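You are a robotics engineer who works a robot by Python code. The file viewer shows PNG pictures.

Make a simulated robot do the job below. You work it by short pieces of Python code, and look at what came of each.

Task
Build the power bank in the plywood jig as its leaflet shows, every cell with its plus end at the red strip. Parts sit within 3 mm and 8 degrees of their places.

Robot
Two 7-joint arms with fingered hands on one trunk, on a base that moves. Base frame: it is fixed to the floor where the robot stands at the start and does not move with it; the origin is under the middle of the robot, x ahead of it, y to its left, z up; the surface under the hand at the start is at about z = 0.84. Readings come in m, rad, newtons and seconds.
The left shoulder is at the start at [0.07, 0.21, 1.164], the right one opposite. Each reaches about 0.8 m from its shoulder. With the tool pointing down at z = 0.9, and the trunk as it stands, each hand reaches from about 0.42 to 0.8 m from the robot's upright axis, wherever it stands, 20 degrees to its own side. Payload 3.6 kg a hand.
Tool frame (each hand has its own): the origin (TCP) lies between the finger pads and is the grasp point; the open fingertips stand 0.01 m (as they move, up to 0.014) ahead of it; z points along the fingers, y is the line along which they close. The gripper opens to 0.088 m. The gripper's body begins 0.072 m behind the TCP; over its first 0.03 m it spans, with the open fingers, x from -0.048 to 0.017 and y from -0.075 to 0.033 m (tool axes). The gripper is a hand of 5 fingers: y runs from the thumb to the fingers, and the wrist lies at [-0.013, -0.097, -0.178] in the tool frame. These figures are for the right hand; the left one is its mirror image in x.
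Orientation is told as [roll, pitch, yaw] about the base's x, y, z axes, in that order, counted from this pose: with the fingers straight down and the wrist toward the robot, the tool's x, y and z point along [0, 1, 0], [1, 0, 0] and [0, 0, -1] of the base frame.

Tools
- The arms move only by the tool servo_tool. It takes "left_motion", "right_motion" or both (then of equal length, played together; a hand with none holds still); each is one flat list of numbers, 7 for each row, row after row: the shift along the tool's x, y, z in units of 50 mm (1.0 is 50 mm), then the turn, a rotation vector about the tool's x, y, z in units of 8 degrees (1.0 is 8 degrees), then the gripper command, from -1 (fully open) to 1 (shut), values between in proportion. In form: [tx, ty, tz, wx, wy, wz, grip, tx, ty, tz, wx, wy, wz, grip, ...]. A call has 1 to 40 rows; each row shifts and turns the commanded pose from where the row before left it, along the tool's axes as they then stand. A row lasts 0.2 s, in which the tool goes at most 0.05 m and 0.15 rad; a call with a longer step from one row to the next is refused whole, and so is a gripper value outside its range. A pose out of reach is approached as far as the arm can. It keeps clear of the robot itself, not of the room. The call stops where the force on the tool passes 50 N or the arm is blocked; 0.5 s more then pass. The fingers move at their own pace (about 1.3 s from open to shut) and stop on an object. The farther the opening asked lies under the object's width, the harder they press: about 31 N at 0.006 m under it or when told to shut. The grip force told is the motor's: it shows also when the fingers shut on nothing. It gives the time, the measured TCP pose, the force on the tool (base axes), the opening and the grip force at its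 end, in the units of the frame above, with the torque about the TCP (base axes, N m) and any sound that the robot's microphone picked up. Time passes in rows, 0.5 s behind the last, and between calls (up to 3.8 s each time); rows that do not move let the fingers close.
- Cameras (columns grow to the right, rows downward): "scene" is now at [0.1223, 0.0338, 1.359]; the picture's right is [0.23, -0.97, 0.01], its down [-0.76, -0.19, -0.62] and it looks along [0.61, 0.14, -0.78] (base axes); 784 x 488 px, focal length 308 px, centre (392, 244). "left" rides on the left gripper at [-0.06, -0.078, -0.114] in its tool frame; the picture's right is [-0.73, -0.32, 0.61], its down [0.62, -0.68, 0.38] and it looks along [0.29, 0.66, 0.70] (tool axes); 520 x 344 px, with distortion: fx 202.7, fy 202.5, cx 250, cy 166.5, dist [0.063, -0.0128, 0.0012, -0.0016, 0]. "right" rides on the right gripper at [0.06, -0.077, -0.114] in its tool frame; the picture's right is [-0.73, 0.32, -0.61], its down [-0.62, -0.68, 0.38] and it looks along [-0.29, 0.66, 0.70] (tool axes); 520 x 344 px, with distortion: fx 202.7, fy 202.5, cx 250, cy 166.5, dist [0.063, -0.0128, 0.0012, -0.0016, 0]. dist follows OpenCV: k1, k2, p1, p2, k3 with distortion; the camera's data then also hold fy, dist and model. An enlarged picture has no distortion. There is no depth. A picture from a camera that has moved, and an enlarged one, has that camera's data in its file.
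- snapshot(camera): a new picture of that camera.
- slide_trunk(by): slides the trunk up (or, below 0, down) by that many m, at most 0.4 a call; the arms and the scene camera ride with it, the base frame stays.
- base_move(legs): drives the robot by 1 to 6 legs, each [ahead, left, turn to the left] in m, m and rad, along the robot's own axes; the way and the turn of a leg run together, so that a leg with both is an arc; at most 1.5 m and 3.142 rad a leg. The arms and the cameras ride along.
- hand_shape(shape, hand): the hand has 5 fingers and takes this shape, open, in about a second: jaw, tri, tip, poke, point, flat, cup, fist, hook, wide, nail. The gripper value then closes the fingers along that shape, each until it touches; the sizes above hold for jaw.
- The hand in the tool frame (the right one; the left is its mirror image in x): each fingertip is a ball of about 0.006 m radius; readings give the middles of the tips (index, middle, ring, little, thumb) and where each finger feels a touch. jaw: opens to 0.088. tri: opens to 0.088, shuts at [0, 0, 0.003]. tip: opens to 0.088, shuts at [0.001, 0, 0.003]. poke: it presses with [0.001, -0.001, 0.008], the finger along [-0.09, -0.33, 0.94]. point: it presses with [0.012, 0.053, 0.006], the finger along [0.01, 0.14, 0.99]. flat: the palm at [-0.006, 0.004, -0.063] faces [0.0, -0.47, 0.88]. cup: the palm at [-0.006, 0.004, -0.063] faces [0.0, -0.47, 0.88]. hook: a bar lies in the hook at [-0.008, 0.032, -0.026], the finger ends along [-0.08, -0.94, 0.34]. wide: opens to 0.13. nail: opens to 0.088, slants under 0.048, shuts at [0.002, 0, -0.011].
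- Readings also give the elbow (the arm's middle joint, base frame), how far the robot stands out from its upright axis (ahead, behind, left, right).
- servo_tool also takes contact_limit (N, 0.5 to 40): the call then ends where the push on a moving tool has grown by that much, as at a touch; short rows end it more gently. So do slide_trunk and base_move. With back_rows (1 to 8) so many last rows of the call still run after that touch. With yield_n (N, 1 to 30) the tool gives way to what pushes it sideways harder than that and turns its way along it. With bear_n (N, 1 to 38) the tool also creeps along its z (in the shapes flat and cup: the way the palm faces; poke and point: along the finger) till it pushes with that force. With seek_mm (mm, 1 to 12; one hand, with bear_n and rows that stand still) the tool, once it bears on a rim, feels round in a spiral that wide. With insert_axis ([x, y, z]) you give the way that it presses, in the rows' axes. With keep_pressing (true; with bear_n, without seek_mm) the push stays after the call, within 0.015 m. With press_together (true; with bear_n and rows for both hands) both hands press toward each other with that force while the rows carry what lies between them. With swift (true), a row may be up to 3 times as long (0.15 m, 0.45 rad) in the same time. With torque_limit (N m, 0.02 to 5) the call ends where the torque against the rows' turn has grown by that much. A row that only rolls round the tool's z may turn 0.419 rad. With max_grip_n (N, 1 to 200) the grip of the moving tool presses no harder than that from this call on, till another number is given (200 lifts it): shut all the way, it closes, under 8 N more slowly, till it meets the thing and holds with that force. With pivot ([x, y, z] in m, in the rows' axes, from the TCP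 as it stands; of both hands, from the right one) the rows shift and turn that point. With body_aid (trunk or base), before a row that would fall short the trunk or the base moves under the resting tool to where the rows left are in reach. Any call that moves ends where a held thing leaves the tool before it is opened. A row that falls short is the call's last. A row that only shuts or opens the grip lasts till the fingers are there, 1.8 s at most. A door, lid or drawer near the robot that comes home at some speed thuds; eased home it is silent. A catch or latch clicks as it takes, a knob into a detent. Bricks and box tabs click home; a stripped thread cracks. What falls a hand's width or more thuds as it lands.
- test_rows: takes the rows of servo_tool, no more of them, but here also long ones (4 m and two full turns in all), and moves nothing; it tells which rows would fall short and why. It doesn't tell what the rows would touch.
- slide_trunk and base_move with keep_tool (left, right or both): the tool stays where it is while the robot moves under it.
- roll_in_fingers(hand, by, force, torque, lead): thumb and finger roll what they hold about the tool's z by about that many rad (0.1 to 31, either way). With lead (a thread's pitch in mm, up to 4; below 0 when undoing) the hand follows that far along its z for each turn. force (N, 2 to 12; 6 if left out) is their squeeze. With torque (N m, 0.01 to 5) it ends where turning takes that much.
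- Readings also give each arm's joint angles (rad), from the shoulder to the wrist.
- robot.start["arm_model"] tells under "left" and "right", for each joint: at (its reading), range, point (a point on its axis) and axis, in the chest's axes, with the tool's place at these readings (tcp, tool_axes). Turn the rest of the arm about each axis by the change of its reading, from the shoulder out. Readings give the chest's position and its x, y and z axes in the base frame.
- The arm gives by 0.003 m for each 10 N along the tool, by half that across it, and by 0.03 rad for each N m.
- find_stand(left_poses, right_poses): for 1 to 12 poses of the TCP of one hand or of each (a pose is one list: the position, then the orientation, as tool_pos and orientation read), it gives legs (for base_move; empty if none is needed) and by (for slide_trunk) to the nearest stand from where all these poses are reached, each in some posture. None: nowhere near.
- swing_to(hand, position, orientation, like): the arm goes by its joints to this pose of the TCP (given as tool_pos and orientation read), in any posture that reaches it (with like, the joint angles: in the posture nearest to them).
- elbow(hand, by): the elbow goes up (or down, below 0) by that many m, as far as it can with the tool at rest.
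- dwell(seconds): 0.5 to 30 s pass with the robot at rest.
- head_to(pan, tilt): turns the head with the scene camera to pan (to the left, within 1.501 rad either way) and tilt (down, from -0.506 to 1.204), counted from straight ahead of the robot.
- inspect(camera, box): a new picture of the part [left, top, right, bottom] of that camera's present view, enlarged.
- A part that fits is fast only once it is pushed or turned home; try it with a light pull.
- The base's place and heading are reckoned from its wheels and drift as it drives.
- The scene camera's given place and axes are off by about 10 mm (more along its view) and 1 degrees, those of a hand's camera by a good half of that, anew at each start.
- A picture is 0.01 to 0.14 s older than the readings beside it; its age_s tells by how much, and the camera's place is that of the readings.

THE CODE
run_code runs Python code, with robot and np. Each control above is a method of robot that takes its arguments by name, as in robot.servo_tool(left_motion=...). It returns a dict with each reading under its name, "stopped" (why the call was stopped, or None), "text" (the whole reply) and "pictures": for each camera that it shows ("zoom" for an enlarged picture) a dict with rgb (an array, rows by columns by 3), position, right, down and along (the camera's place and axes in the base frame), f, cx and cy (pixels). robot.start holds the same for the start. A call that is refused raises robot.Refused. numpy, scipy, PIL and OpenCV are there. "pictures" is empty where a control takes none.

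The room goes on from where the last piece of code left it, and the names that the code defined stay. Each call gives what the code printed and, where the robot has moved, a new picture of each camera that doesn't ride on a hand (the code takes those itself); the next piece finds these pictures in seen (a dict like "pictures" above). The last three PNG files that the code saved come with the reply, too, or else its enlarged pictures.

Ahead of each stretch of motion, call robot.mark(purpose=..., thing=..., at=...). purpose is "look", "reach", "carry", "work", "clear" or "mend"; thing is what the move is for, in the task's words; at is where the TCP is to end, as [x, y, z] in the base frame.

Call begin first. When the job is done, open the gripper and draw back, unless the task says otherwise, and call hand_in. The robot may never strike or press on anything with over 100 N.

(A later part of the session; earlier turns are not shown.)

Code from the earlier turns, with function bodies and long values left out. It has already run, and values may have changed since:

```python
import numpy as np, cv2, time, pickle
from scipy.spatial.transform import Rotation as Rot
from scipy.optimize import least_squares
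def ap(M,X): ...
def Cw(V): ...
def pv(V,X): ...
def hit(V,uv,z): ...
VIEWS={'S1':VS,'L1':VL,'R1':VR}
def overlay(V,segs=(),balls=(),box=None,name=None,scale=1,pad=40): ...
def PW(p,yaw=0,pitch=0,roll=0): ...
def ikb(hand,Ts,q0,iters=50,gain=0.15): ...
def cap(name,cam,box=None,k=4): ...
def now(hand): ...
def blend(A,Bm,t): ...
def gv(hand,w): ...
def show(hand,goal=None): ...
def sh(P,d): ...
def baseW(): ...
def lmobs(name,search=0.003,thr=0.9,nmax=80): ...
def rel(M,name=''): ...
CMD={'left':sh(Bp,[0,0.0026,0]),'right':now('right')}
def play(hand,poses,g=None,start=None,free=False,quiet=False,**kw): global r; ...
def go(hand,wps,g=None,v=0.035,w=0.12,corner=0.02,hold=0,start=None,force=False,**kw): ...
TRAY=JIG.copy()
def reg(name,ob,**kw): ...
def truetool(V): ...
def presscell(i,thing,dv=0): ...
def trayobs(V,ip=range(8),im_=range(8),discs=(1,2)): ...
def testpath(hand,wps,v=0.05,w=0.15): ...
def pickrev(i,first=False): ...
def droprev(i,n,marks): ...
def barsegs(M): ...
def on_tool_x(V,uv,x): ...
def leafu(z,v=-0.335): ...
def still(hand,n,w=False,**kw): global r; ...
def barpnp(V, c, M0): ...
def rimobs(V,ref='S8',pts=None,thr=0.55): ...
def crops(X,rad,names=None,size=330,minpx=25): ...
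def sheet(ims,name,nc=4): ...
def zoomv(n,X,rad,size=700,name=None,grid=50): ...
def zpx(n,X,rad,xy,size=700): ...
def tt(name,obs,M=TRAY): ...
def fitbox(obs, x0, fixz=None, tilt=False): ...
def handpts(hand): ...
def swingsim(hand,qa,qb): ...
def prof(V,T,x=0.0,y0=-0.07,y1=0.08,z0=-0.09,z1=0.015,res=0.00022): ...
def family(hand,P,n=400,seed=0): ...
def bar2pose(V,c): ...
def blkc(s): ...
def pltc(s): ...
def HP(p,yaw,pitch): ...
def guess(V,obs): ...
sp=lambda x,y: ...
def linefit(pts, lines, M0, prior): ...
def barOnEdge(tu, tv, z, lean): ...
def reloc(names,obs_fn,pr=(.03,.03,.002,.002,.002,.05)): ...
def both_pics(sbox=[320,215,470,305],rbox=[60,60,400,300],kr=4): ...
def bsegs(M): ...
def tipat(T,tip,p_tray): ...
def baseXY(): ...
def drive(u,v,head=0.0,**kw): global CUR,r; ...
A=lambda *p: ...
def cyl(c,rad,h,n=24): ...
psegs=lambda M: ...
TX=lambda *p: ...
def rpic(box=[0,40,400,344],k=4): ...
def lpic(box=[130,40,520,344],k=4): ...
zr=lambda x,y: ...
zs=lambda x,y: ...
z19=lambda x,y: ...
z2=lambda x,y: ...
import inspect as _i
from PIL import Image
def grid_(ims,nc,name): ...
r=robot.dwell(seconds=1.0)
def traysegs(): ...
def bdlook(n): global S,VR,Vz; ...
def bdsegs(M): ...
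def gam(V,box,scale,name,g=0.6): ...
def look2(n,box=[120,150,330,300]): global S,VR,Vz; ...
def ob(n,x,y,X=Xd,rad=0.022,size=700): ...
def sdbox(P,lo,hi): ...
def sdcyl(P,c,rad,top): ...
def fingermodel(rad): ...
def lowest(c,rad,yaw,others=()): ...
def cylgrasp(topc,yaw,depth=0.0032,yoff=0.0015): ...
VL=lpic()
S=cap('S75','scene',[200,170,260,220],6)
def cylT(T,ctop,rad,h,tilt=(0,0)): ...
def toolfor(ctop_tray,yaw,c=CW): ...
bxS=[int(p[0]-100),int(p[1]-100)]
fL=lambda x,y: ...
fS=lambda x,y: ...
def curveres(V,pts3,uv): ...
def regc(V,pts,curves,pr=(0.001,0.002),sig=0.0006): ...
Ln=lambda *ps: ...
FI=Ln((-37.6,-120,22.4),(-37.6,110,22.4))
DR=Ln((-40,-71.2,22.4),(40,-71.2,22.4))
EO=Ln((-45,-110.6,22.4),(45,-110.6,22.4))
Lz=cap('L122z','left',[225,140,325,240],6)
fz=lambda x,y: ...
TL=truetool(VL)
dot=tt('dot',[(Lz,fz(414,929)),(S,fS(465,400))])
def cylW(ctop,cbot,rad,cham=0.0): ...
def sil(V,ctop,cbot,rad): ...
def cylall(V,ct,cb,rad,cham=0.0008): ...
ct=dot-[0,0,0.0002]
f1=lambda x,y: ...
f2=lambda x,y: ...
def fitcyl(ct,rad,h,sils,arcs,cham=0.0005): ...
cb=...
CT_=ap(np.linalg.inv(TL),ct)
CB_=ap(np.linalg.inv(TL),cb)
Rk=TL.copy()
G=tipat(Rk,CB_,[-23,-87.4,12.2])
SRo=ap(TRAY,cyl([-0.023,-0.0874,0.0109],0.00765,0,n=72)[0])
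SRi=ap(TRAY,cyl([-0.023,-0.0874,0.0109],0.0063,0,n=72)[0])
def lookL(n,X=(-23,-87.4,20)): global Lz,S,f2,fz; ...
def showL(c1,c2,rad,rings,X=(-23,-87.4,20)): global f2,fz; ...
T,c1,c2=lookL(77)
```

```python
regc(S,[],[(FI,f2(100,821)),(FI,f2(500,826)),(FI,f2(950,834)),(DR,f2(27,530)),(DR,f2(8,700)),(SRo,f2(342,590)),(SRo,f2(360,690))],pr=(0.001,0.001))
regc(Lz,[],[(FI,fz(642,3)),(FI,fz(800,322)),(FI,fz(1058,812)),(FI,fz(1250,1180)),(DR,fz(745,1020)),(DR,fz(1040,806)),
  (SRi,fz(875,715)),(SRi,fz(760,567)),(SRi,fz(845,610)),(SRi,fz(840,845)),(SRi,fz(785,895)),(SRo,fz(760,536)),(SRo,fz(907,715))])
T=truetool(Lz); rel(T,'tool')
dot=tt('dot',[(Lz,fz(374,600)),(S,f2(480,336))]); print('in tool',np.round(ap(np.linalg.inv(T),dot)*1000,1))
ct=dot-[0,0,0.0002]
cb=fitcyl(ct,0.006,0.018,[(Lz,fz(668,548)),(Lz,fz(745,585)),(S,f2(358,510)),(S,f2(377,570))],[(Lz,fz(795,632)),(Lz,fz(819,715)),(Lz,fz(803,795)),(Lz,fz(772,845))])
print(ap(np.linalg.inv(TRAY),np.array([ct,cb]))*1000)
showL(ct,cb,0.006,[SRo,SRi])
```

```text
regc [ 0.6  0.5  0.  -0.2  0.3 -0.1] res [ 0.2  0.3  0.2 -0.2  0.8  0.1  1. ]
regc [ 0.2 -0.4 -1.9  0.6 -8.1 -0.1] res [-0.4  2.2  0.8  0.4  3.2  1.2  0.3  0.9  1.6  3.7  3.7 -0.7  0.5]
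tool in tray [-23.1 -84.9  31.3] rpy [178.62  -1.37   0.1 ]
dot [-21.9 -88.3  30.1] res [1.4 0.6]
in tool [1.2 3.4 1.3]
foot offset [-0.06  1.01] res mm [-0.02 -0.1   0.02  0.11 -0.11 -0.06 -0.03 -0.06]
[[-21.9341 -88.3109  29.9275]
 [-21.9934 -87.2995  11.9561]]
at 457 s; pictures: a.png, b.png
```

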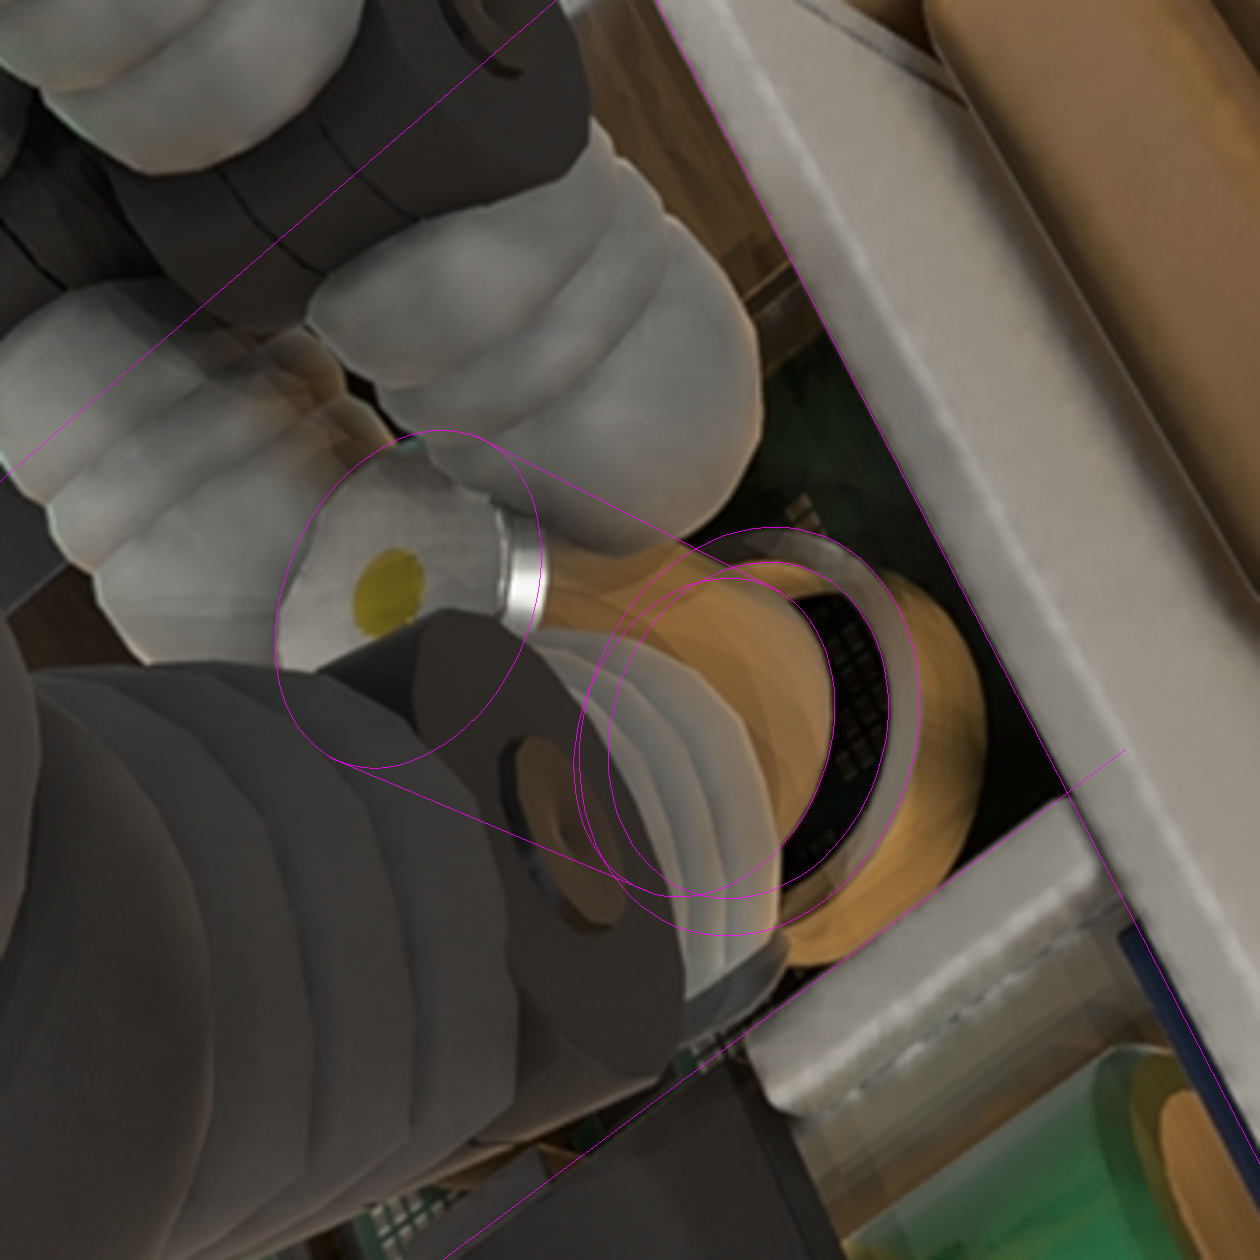

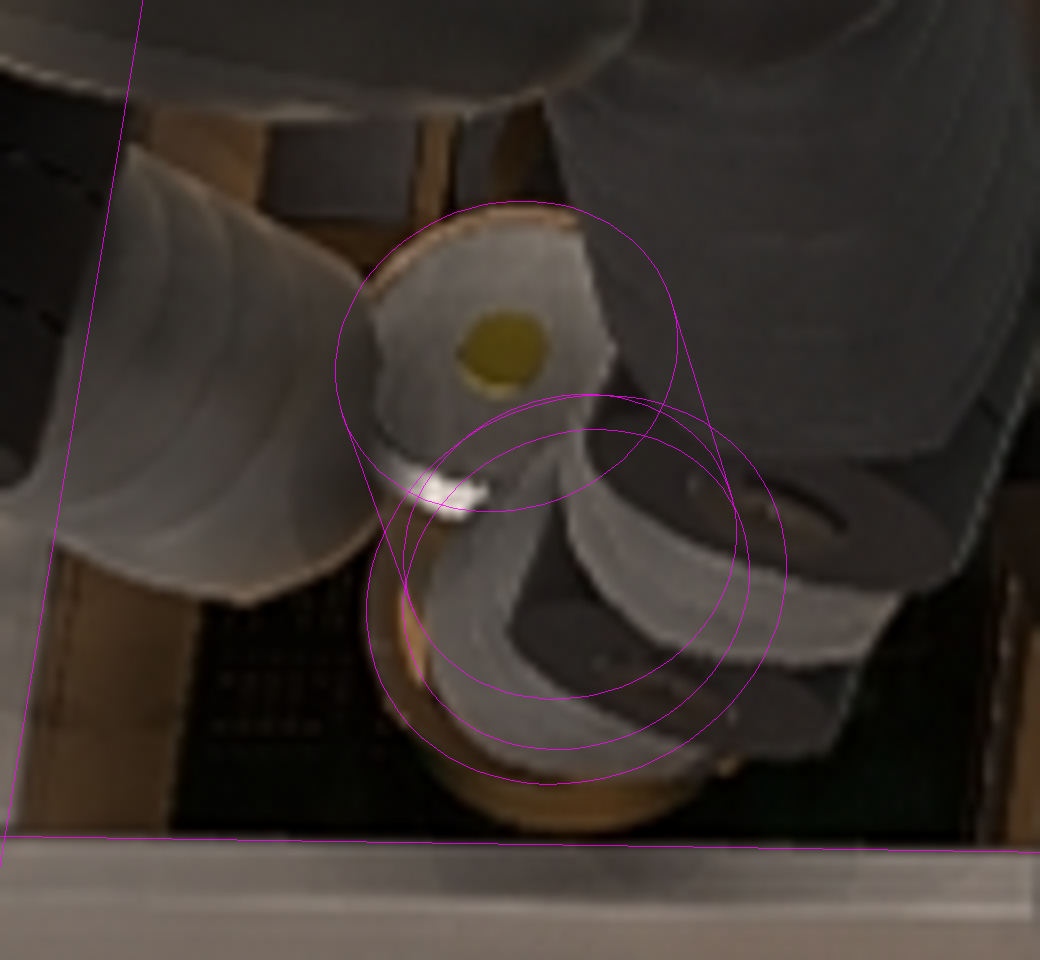

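```python
P0=CMD['left'].copy(); N0=now('left')
ps=[sh(P0,[-0.0009,-0.0001,0]),sh(P0,[-0.0009,-0.0001,-0.0003])]+[sh(P0,[-0.0009,-0.0001,-z/1000]) for z in (0.9,1.5,2.1,2.7,3.3)]
play('left',ps,contact_limit=2.5)
print('moved',np.round((now('left')[:3,3]-N0[:3,3])*1000,1),[l for l in r['text'].split('\n') if 'heard' in l])
print(np.round(np.array(r['left_fingertips'])*1000,1)[[0,1,4]])
CT_=ap(np.linalg.inv(T),ct); CB_=ap(np.linalg.inv(T),cb); DXL=Lz['dx'].copy(); DXS=S['dx'].copy()
def lookL(n):
    global Lz,S
    Lz=cap('Lz%d'%n,'left',[225,160,325,260],6); Lz['dx']=DXL.copy()
    S=cap('S%d'%n,'scene',[280,245,380,335],6); S['dx']=DXS.copy()
    T=truetool(Lz); rel(T,'tool'); c1=ap(T,CT_); c2=ap(T,CB_); print('pred top/foot',np.round(ap(np.linalg.inv(TRAY),np.array([c1,c2]))*1000,1).tolist())
    return T,c1,c2
T,c1,c2=lookL(78); showL(c1,c2,0.006,[SRo,SRi])
```

```text
left at [ 322.8 -437.7  878.6] rpy [  1.1  -1.  -90.1] w 4.7 f 6.1 F [-0.6 -0.9  1.1] err [-1.8  1.2  2. ] mm [ 0.56  0.42 -0.14] deg | stopped: None
    left_touch: [[-0.0034, 0.0037, 0.0022], [0.0052, 0.0056, 0.0033], -, -, [-0.001, -0.0059, 0.0037]]
    left joints allow a turn about the tool's z of: [3.316, -1.396]
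moved [-1.7 -0.9 -2.3] []
[[-6.6  5.5  2.8]
 [ 7.1 10.3  2.9]
 [-0.4 -8.3  2.2]]
tool in tray [-25.3 -84.3  29.3] rpy [178.75  -1.46   0.16]
pred top/foot [[-24.1, -87.8, 27.9], [-24.2, -86.7, 10.0]]
at 462 s; pictures: scene, a.png, b.png
```

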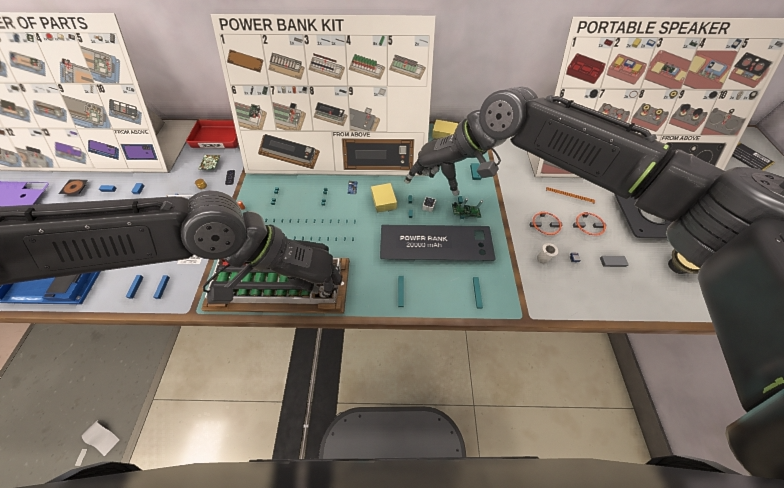

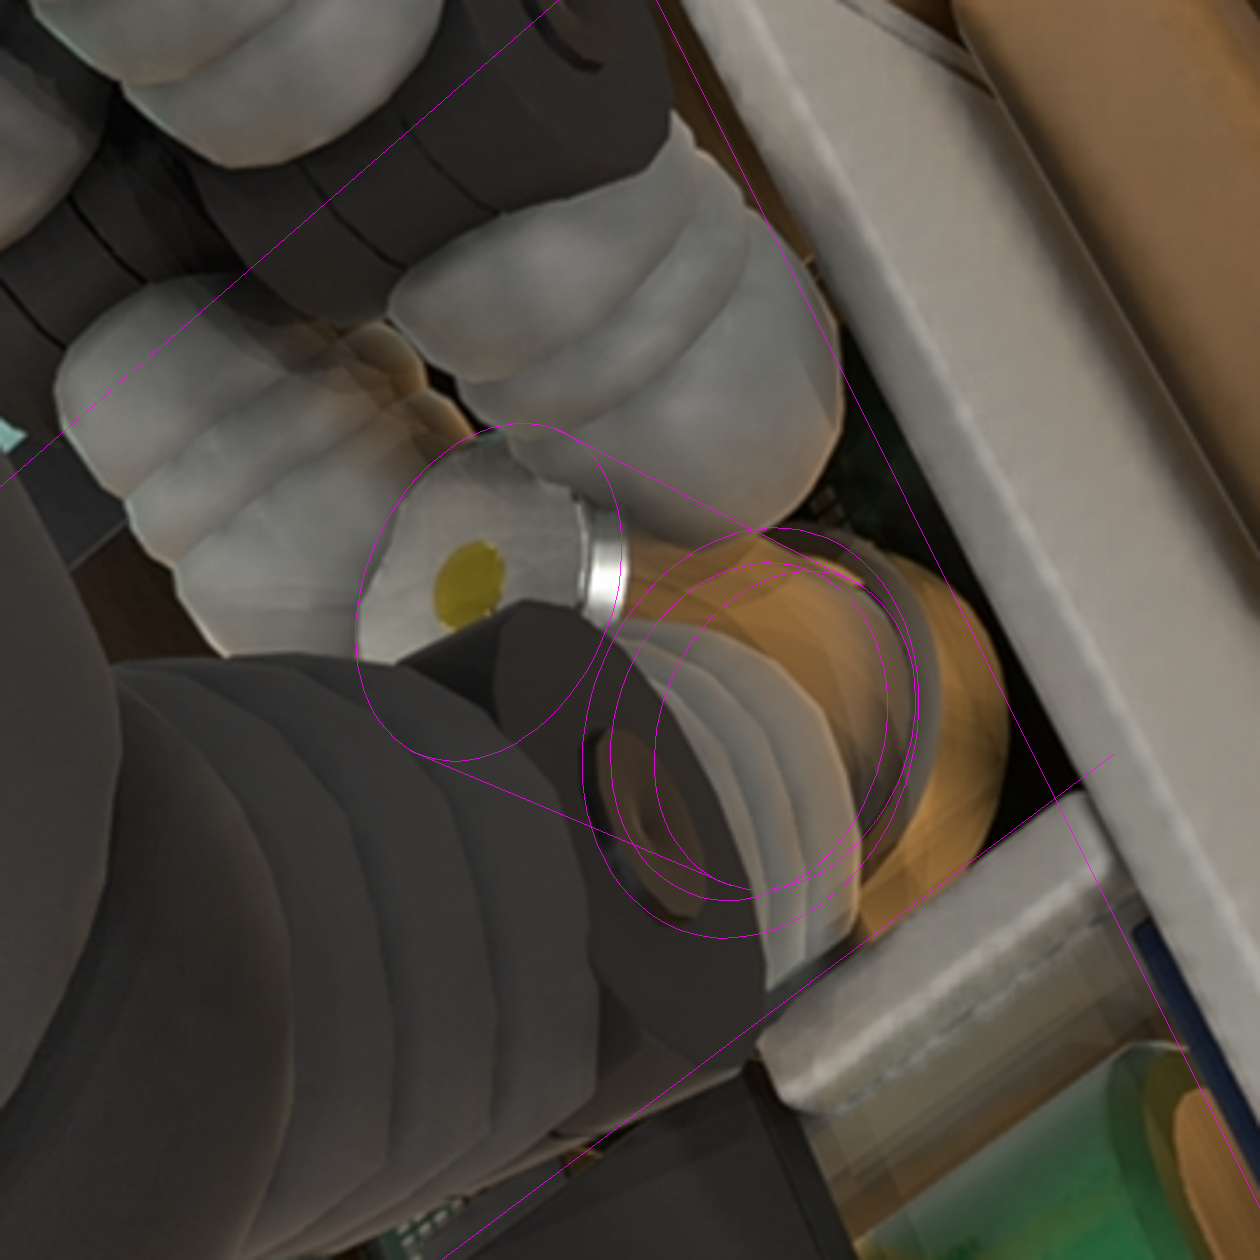

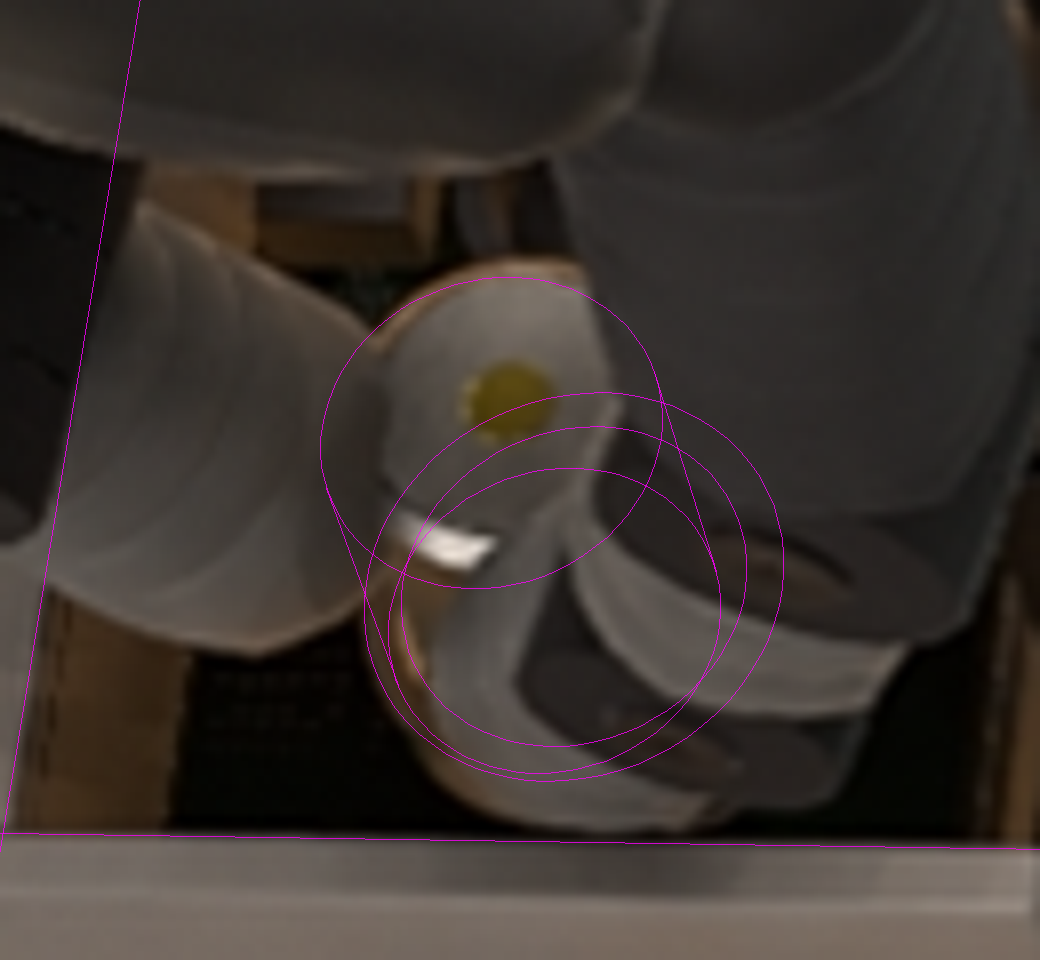

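```python
regc(Lz,[],[(FI,fz(680,3)),(FI,fz(838,322)),(FI,fz(1085,795)),(FI,fz(1250,1115)),(DR,fz(762,1035)),(DR,fz(1070,795)),
  (SRi,fz(908,715)),(SRo,fz(941,715)),(SRo,fz(850,545)),(SRo,fz(895,845))])
dot=tt('dot',[(Lz,fz(469,585)),(S,f2(508,403))])
r=robot.dwell(seconds=0.6); show('left')
Image.fromarray(np.clip((Lz['img']/255.)**0.7*255,0,255).astype(np.uint8)).crop([200,220,380,400]).resize((1080,1080),Image.BICUBIC).save('a.png')
```

```text
regc [-1.5 -0.  -0.9  1.2 -0.6  0.8] res [-0.3  1.6 -0.1 -0.4  0.1  2.7  0.5  1.1 -3.   0.1]
dot [-23.2 -88.3  28. ] res [0.4 0.2]
left at [ 322.9 -437.8  878.6] rpy [  1.1  -0.9 -90.2] w 4.7 f 6.3 F [-0.1 -0.5  0.3] | stopped: None
    left_touch: [[-0.004, 0.0038, 0.003], [0.0045, 0.0059, 0.0033], -, -, [-0.0004, -0.0056, 0.0032]]
at 465 s; pictures: scene, a.png
```

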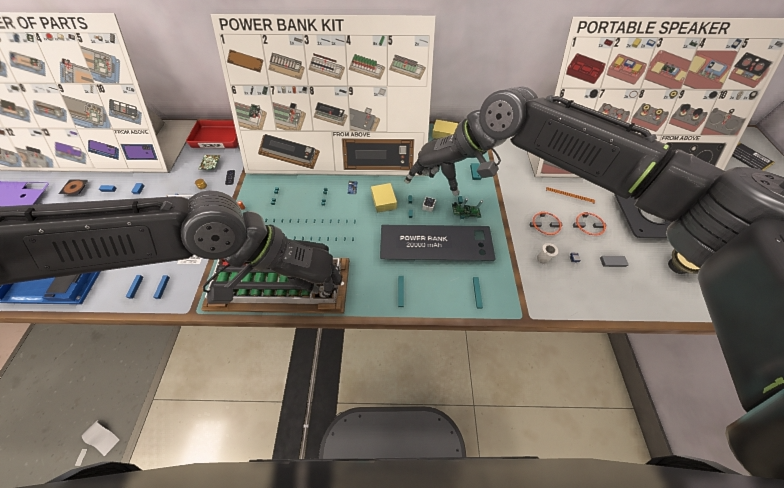

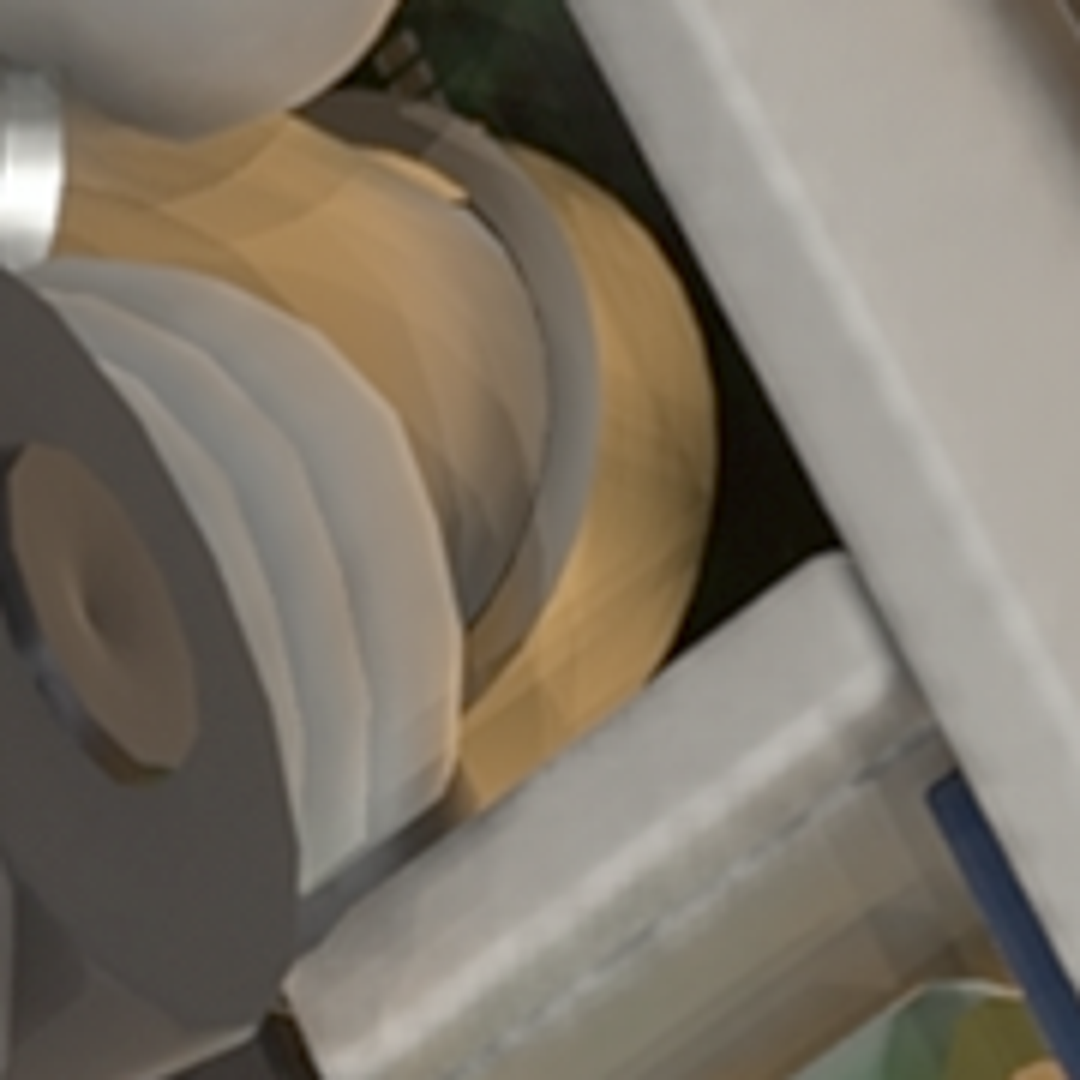

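```python
P0=CMD['left'].copy()
ps=[sh(P0,[0.0002,-0.0003,-0.0005]),sh(P0,[0.0002,-0.0005,-0.0005]),sh(P0,[0.0002,-0.0009,0.0]),sh(P0,[0.0002,-0.0012,0.0008]),sh(P0,[0.0002,-0.0012,0.002]),sh(P0,[0.0002,-0.0012,0.003])]
play('left',ps,g=[1,gv('left',0.010),gv('left',0.014),gv('left',0.017),gv('left',0.017),gv('left',0.017)])
print([l for l in r['text'].split('\n') if 'heard' in l])
print(np.round(np.array(r['left_fingertips'])*1000,1)[[0,1,4]])
DXL=Lz['dx'].copy()
T,c1,c2=lookL(79); showL(TX(-23,-87.4,25.2),TX(-23,-87.4,7.2),0.006,[SRo,SRi])
```

```text
left at [ 324.1 -438.5  879.6] rpy [  1.1  -0.9 -90.2] w 16.5 f 0.1 F [ 0.1 -1.8  0.6] err [-0.6  1.6 -0. ] mm [ 0.73  0.42 -0.19] deg | stopped: None
    left_touch: [-, -, -, -, [-0.0033, -0.0155, 0.0077]]
    left joints allow a turn about the tool's z of: [3.316, -1.396]
    heard: pop
['heard: pop']
[[ -6.1  13.9   3.2]
 [  7.3  14.6   2.4]
 [ -1.4 -12.4   1.2]]
tool in tray [-23.7 -87.2  31. ] rpy [178.85  -1.09  -0.  ]
pred top/foot [[-22.6, -90.6, 29.6], [-22.7, -89.5, 11.6]]
at 471 s; pictures: scene, a.png, b.png
```

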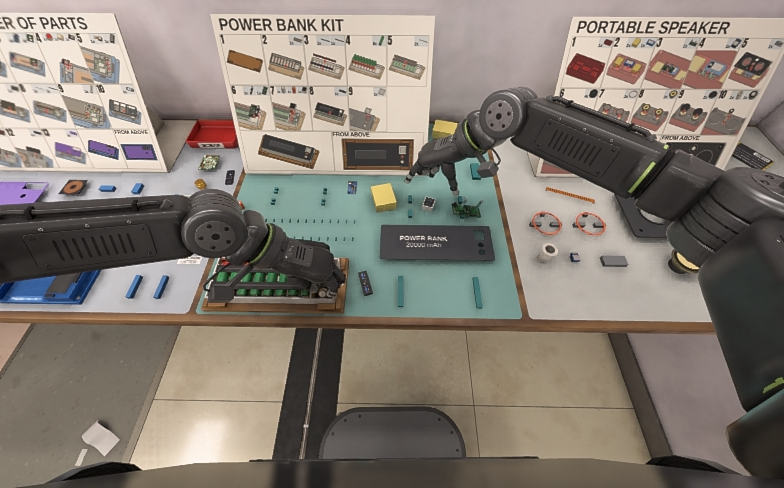

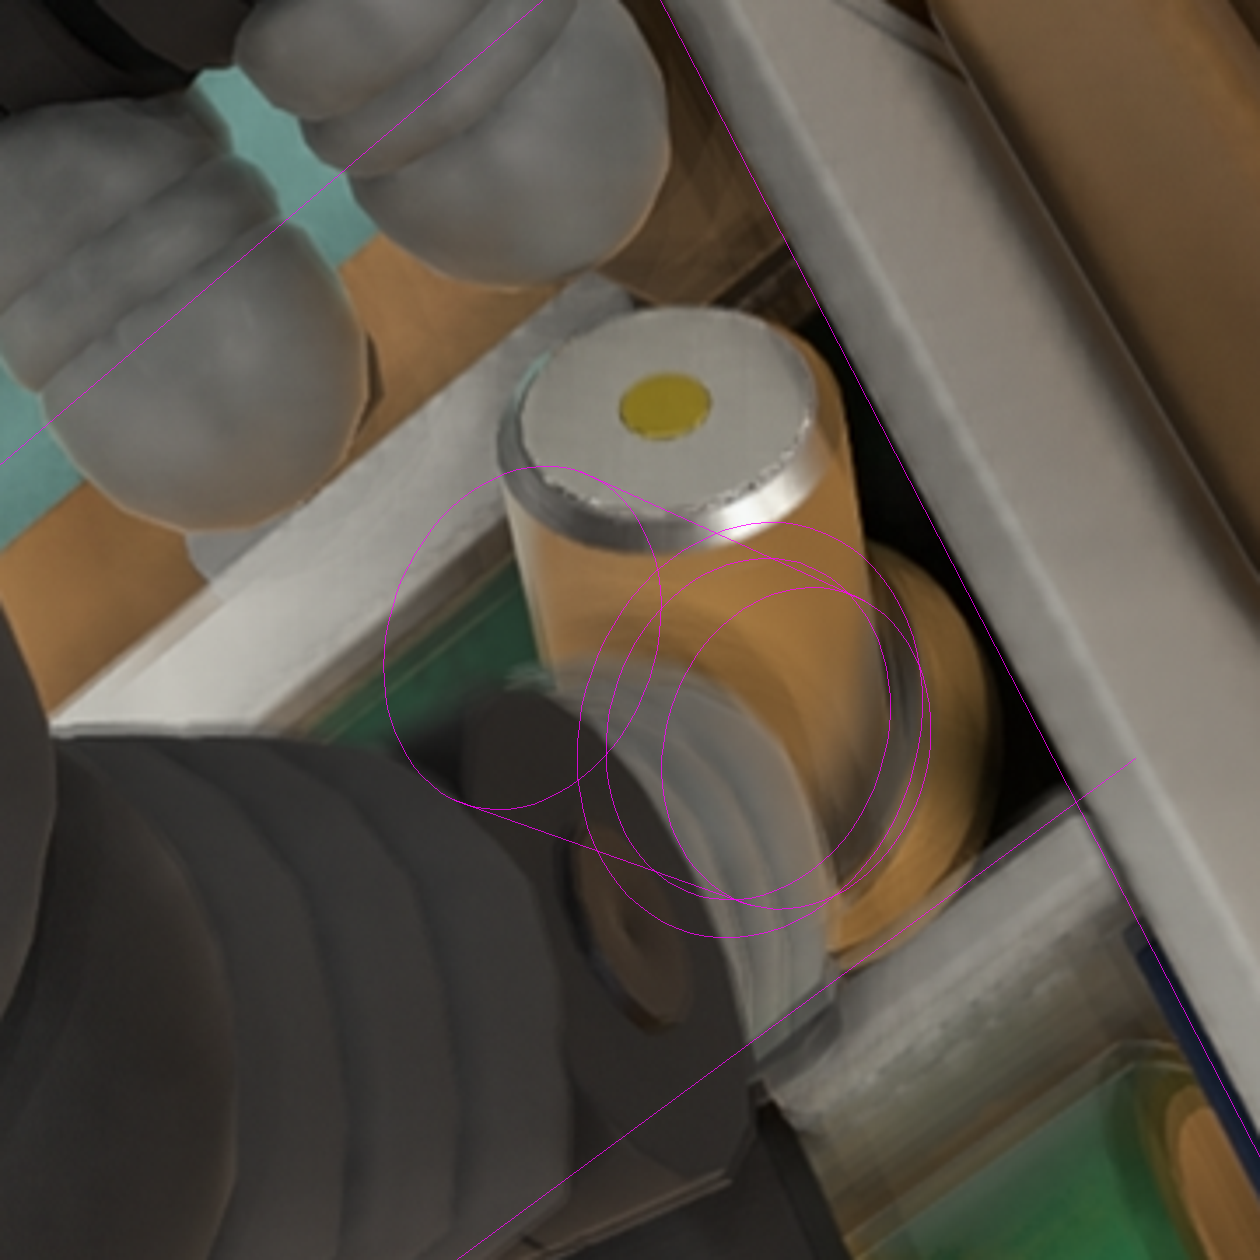

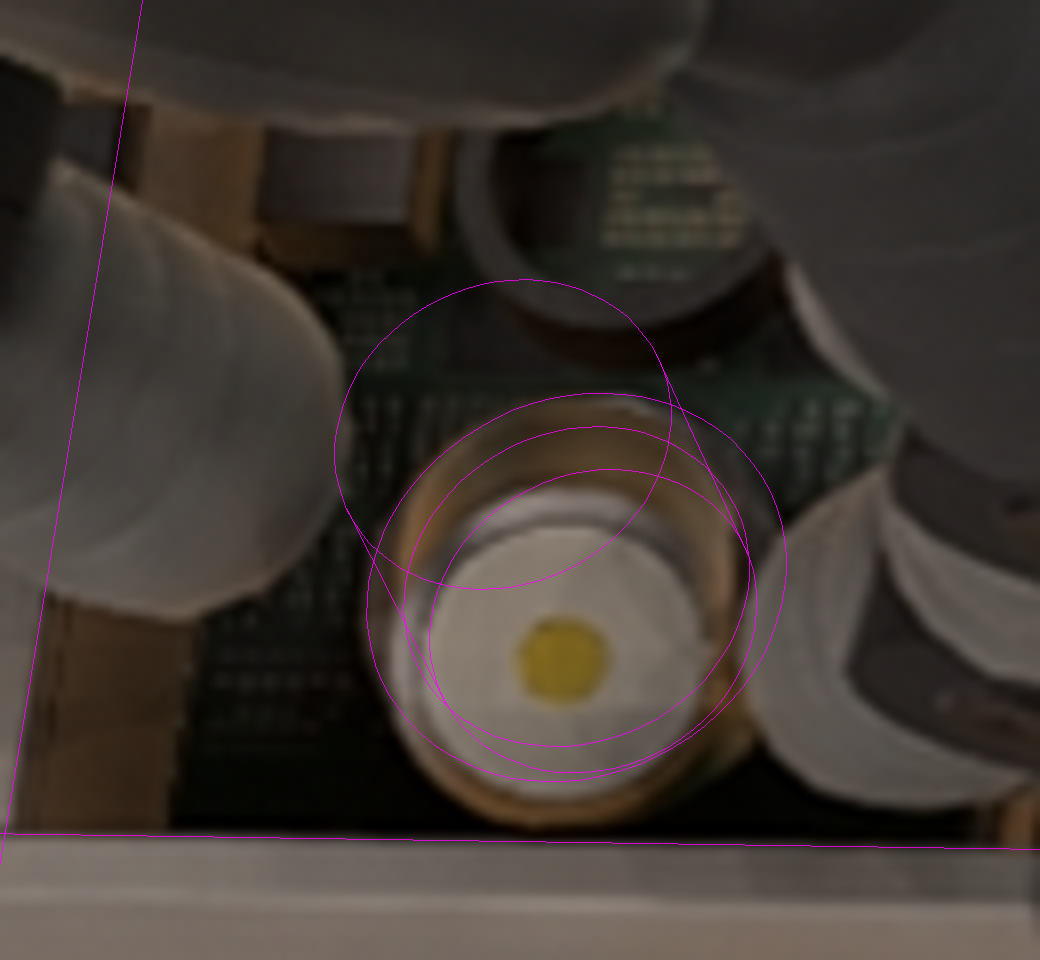

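```python
S=cap('S80','scene',[290,240,410,330],6); S['dx']=DXS.copy()
Image.fromarray(np.clip((S['img']/255.)**0.75*255,0,255).astype(np.uint8)).resize((1440,1080),Image.BICUBIC).save('b.png')
VL=cap('L80','left',[130,40,520,344],4); VL['dx']=DXL.copy(); Image.fromarray(VL['img']).save('a.png')
print(r['text'])
```

```text
time_s: 469.2
left_tool_pos: [0.4433, -0.3132, 0.879]
left_orientation: [0.018, -0.015, -1.243]
left_ft_force: [0.7, -1.7, 0.6]
left_wrist_torque: [0.02, 0.02, -0.02]
left_width: 0.0165
left_finger_force: 0.1
left_shape: tri
left_fingertips: [[-0.0061, 0.0139, 0.0032], [0.0073, 0.0146, 0.0024], [0.0209, -0.0059, -0.0465], [0.0298, -0.0068, -0.0527], [-0.0014, -0.0124, 0.0012]]
left_touch: [-, -, -, -, [-0.0033, -0.0155, 0.0077]]
left_joint angles: [1.393, 1.058, -1.871, 2.182, 1.602, -0.663, -0.641]
left_elbow: [0.212, -0.0348, 1.1574]
right_tool_pos: [0.7094, -0.4286, 0.9042]
right_orientation: [0.0, 0.002, 1.587]
right_ft_force: [0.3, 0.9, -0.5]
right_wrist_torque: [0.0, 0.06, 0.0]
right_width: 0.0806
right_finger_force: 0.0
right_shape: nail
right_fingertips: [[-0.0005, 0.0484, 0.0019], [-0.0076, -0.0028, -0.0396], [-0.021, -0.0056, -0.0457], [-0.0307, -0.0066, -0.0514], [0.0004, -0.0497, 0.0007]]
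right_joint angles: [1.215, 0.616, -1.377, 1.431, 1.607, -0.941, -0.555]
right_elbow: [0.5743, -0.7796, 1.1074]
left joints allow a turn about the tool's z of: [3.316, -1.396]
trunk travel left (down, up): [-0.733, 0.207]
robot x, y, heading: [0.1481, -0.5532, 0.358]
stands out: [0.624, 0.267, 0.532, 0.436]
chest position: [0.1503, -0.5503, 1.1958]
chest axes: [[0.938, 0.3467, -0.0029], [-0.3467, 0.938, 0.0001], [0.0027, 0.0009, 1.0]]
head pan, tilt: [0.0, 1.002]
heard: pop
at 480 s; pictures: b.png, a.png
```

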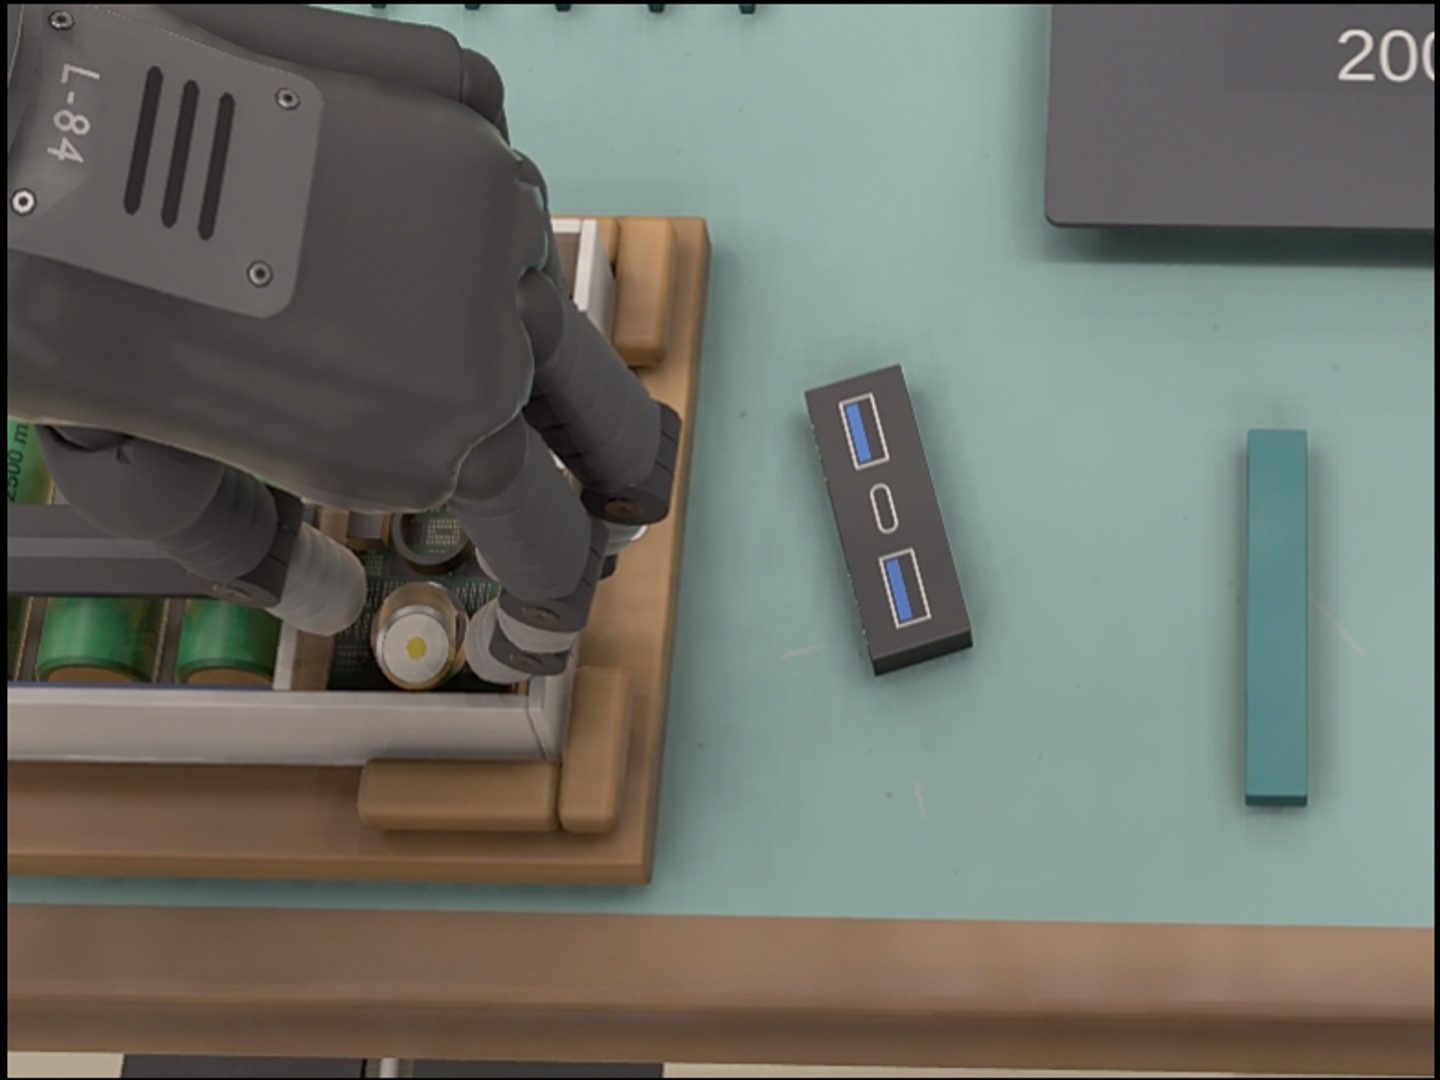

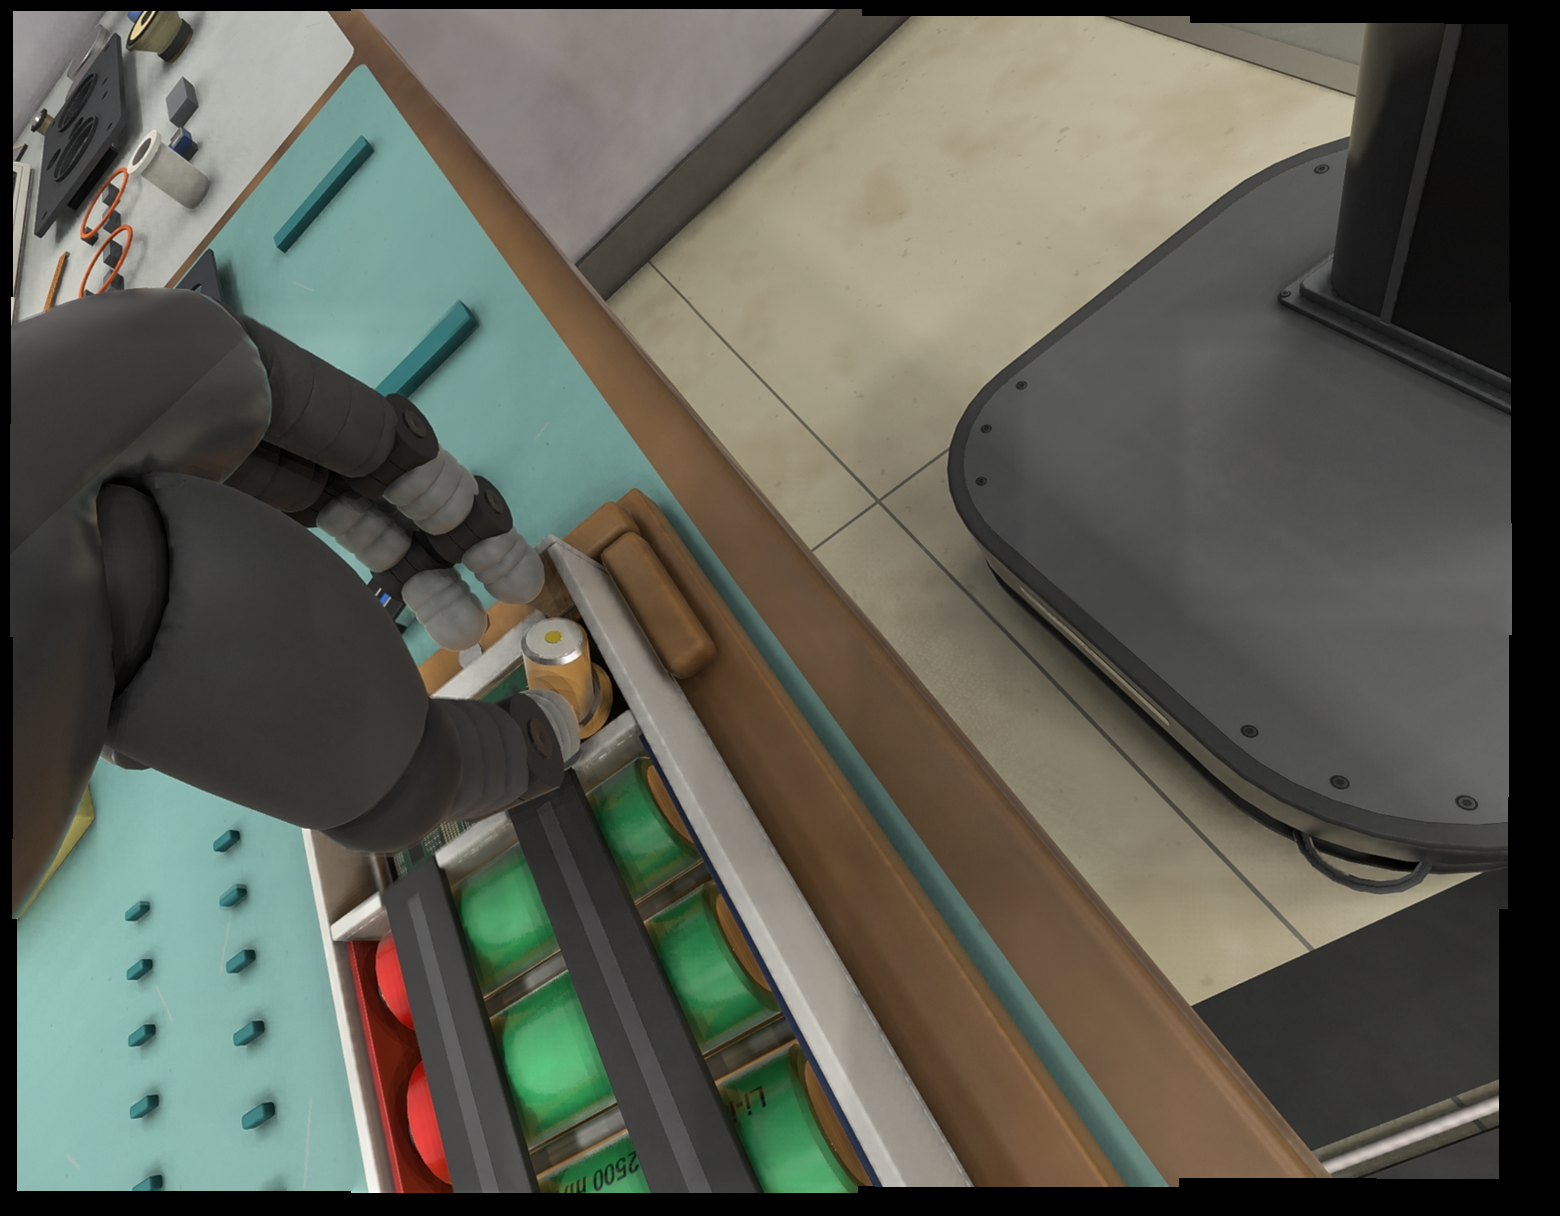

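```python
dot=tt('dot',[(Lz,fz(665,406)),(VIEWS['S79'],f2(562,660))])
f3=lambda x,y:np.array([(x+.5)/2-.5,(y+.5)/2-.5])
S=VIEWS['S80']
pc=np.array([hit(S,f3(*p),0.8477) for p in [(806,393),(900,365),(972,629),(873,658)]]); print(np.round(pc*1000,1))
print('len',np.linalg.norm(pc[0]-pc[3]),np.linalg.norm(pc[1]-pc[2]),'w',np.linalg.norm(pc[0]-pc[1]),np.linalg.norm(pc[2]-pc[3]))
d=pc[0]+pc[1]-pc[2]-pc[3]; pyaw=np.degrees(np.arctan2(d[1],d[0])); print(pc.mean(0),pyaw)
print('foot',hit(S,f3(876,675),0.841),hit(S,f3(972,645),0.841))
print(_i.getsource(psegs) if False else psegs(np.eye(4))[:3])
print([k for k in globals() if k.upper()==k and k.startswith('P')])
qR=np.array(r['right_joint angles']); qL=np.array(r['left_joint angles'])
GP=PW(pc.mean(0)-[0,0,0.011],pyaw)
print(baseW())
for du,dv in [(0,0),(-0.05,0),(-0.1,0),(0,0.05),(0,0.1),(-0.05,0.05),(-0.05,0.1)]:
    Bq=sh(baseW(),[du,dv,0]); q=qR.copy(); out=[]
    for t in np.linspace(0,1,6):
        P=blend(CMD['right'],GP,t); qq,m,el=ikb('right',(np.linalg.inv(Bq)@P)[None],q,iters=100); q=qq[0]; out.append(round(float(m[0]),2))
    print(du,dv,out,np.round(q,2))
```

```text
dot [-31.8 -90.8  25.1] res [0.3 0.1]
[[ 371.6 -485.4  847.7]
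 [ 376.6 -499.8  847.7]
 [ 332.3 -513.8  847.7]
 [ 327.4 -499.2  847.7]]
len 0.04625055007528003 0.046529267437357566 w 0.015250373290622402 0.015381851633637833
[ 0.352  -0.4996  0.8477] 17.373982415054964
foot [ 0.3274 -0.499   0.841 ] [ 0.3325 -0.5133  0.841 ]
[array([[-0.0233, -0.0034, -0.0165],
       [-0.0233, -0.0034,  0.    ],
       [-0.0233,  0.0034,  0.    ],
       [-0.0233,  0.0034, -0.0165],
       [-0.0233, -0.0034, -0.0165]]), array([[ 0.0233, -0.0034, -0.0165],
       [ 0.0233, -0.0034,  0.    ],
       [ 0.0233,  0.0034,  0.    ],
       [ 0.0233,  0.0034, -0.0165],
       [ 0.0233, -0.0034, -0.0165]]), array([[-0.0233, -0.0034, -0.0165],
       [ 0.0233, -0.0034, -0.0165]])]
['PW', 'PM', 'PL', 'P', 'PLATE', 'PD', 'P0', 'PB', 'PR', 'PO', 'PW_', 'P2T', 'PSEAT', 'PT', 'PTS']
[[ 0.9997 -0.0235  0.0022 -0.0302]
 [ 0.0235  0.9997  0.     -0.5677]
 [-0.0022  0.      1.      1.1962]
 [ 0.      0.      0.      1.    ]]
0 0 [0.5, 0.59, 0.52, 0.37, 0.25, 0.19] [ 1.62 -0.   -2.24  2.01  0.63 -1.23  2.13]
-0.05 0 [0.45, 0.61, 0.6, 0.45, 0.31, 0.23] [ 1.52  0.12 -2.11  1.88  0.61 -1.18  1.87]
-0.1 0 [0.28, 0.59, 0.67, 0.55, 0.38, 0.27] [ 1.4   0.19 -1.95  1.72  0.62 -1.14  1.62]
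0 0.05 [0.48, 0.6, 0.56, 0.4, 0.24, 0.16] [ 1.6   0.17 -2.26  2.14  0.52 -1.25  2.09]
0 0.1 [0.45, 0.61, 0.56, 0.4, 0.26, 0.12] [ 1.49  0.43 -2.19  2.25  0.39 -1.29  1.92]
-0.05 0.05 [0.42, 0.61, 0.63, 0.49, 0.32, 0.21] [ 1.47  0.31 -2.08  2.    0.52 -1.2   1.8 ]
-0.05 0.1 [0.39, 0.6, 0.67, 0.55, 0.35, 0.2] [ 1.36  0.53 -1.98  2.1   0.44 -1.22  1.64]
at 480 s; pictures: none, as the robot has not moved
```

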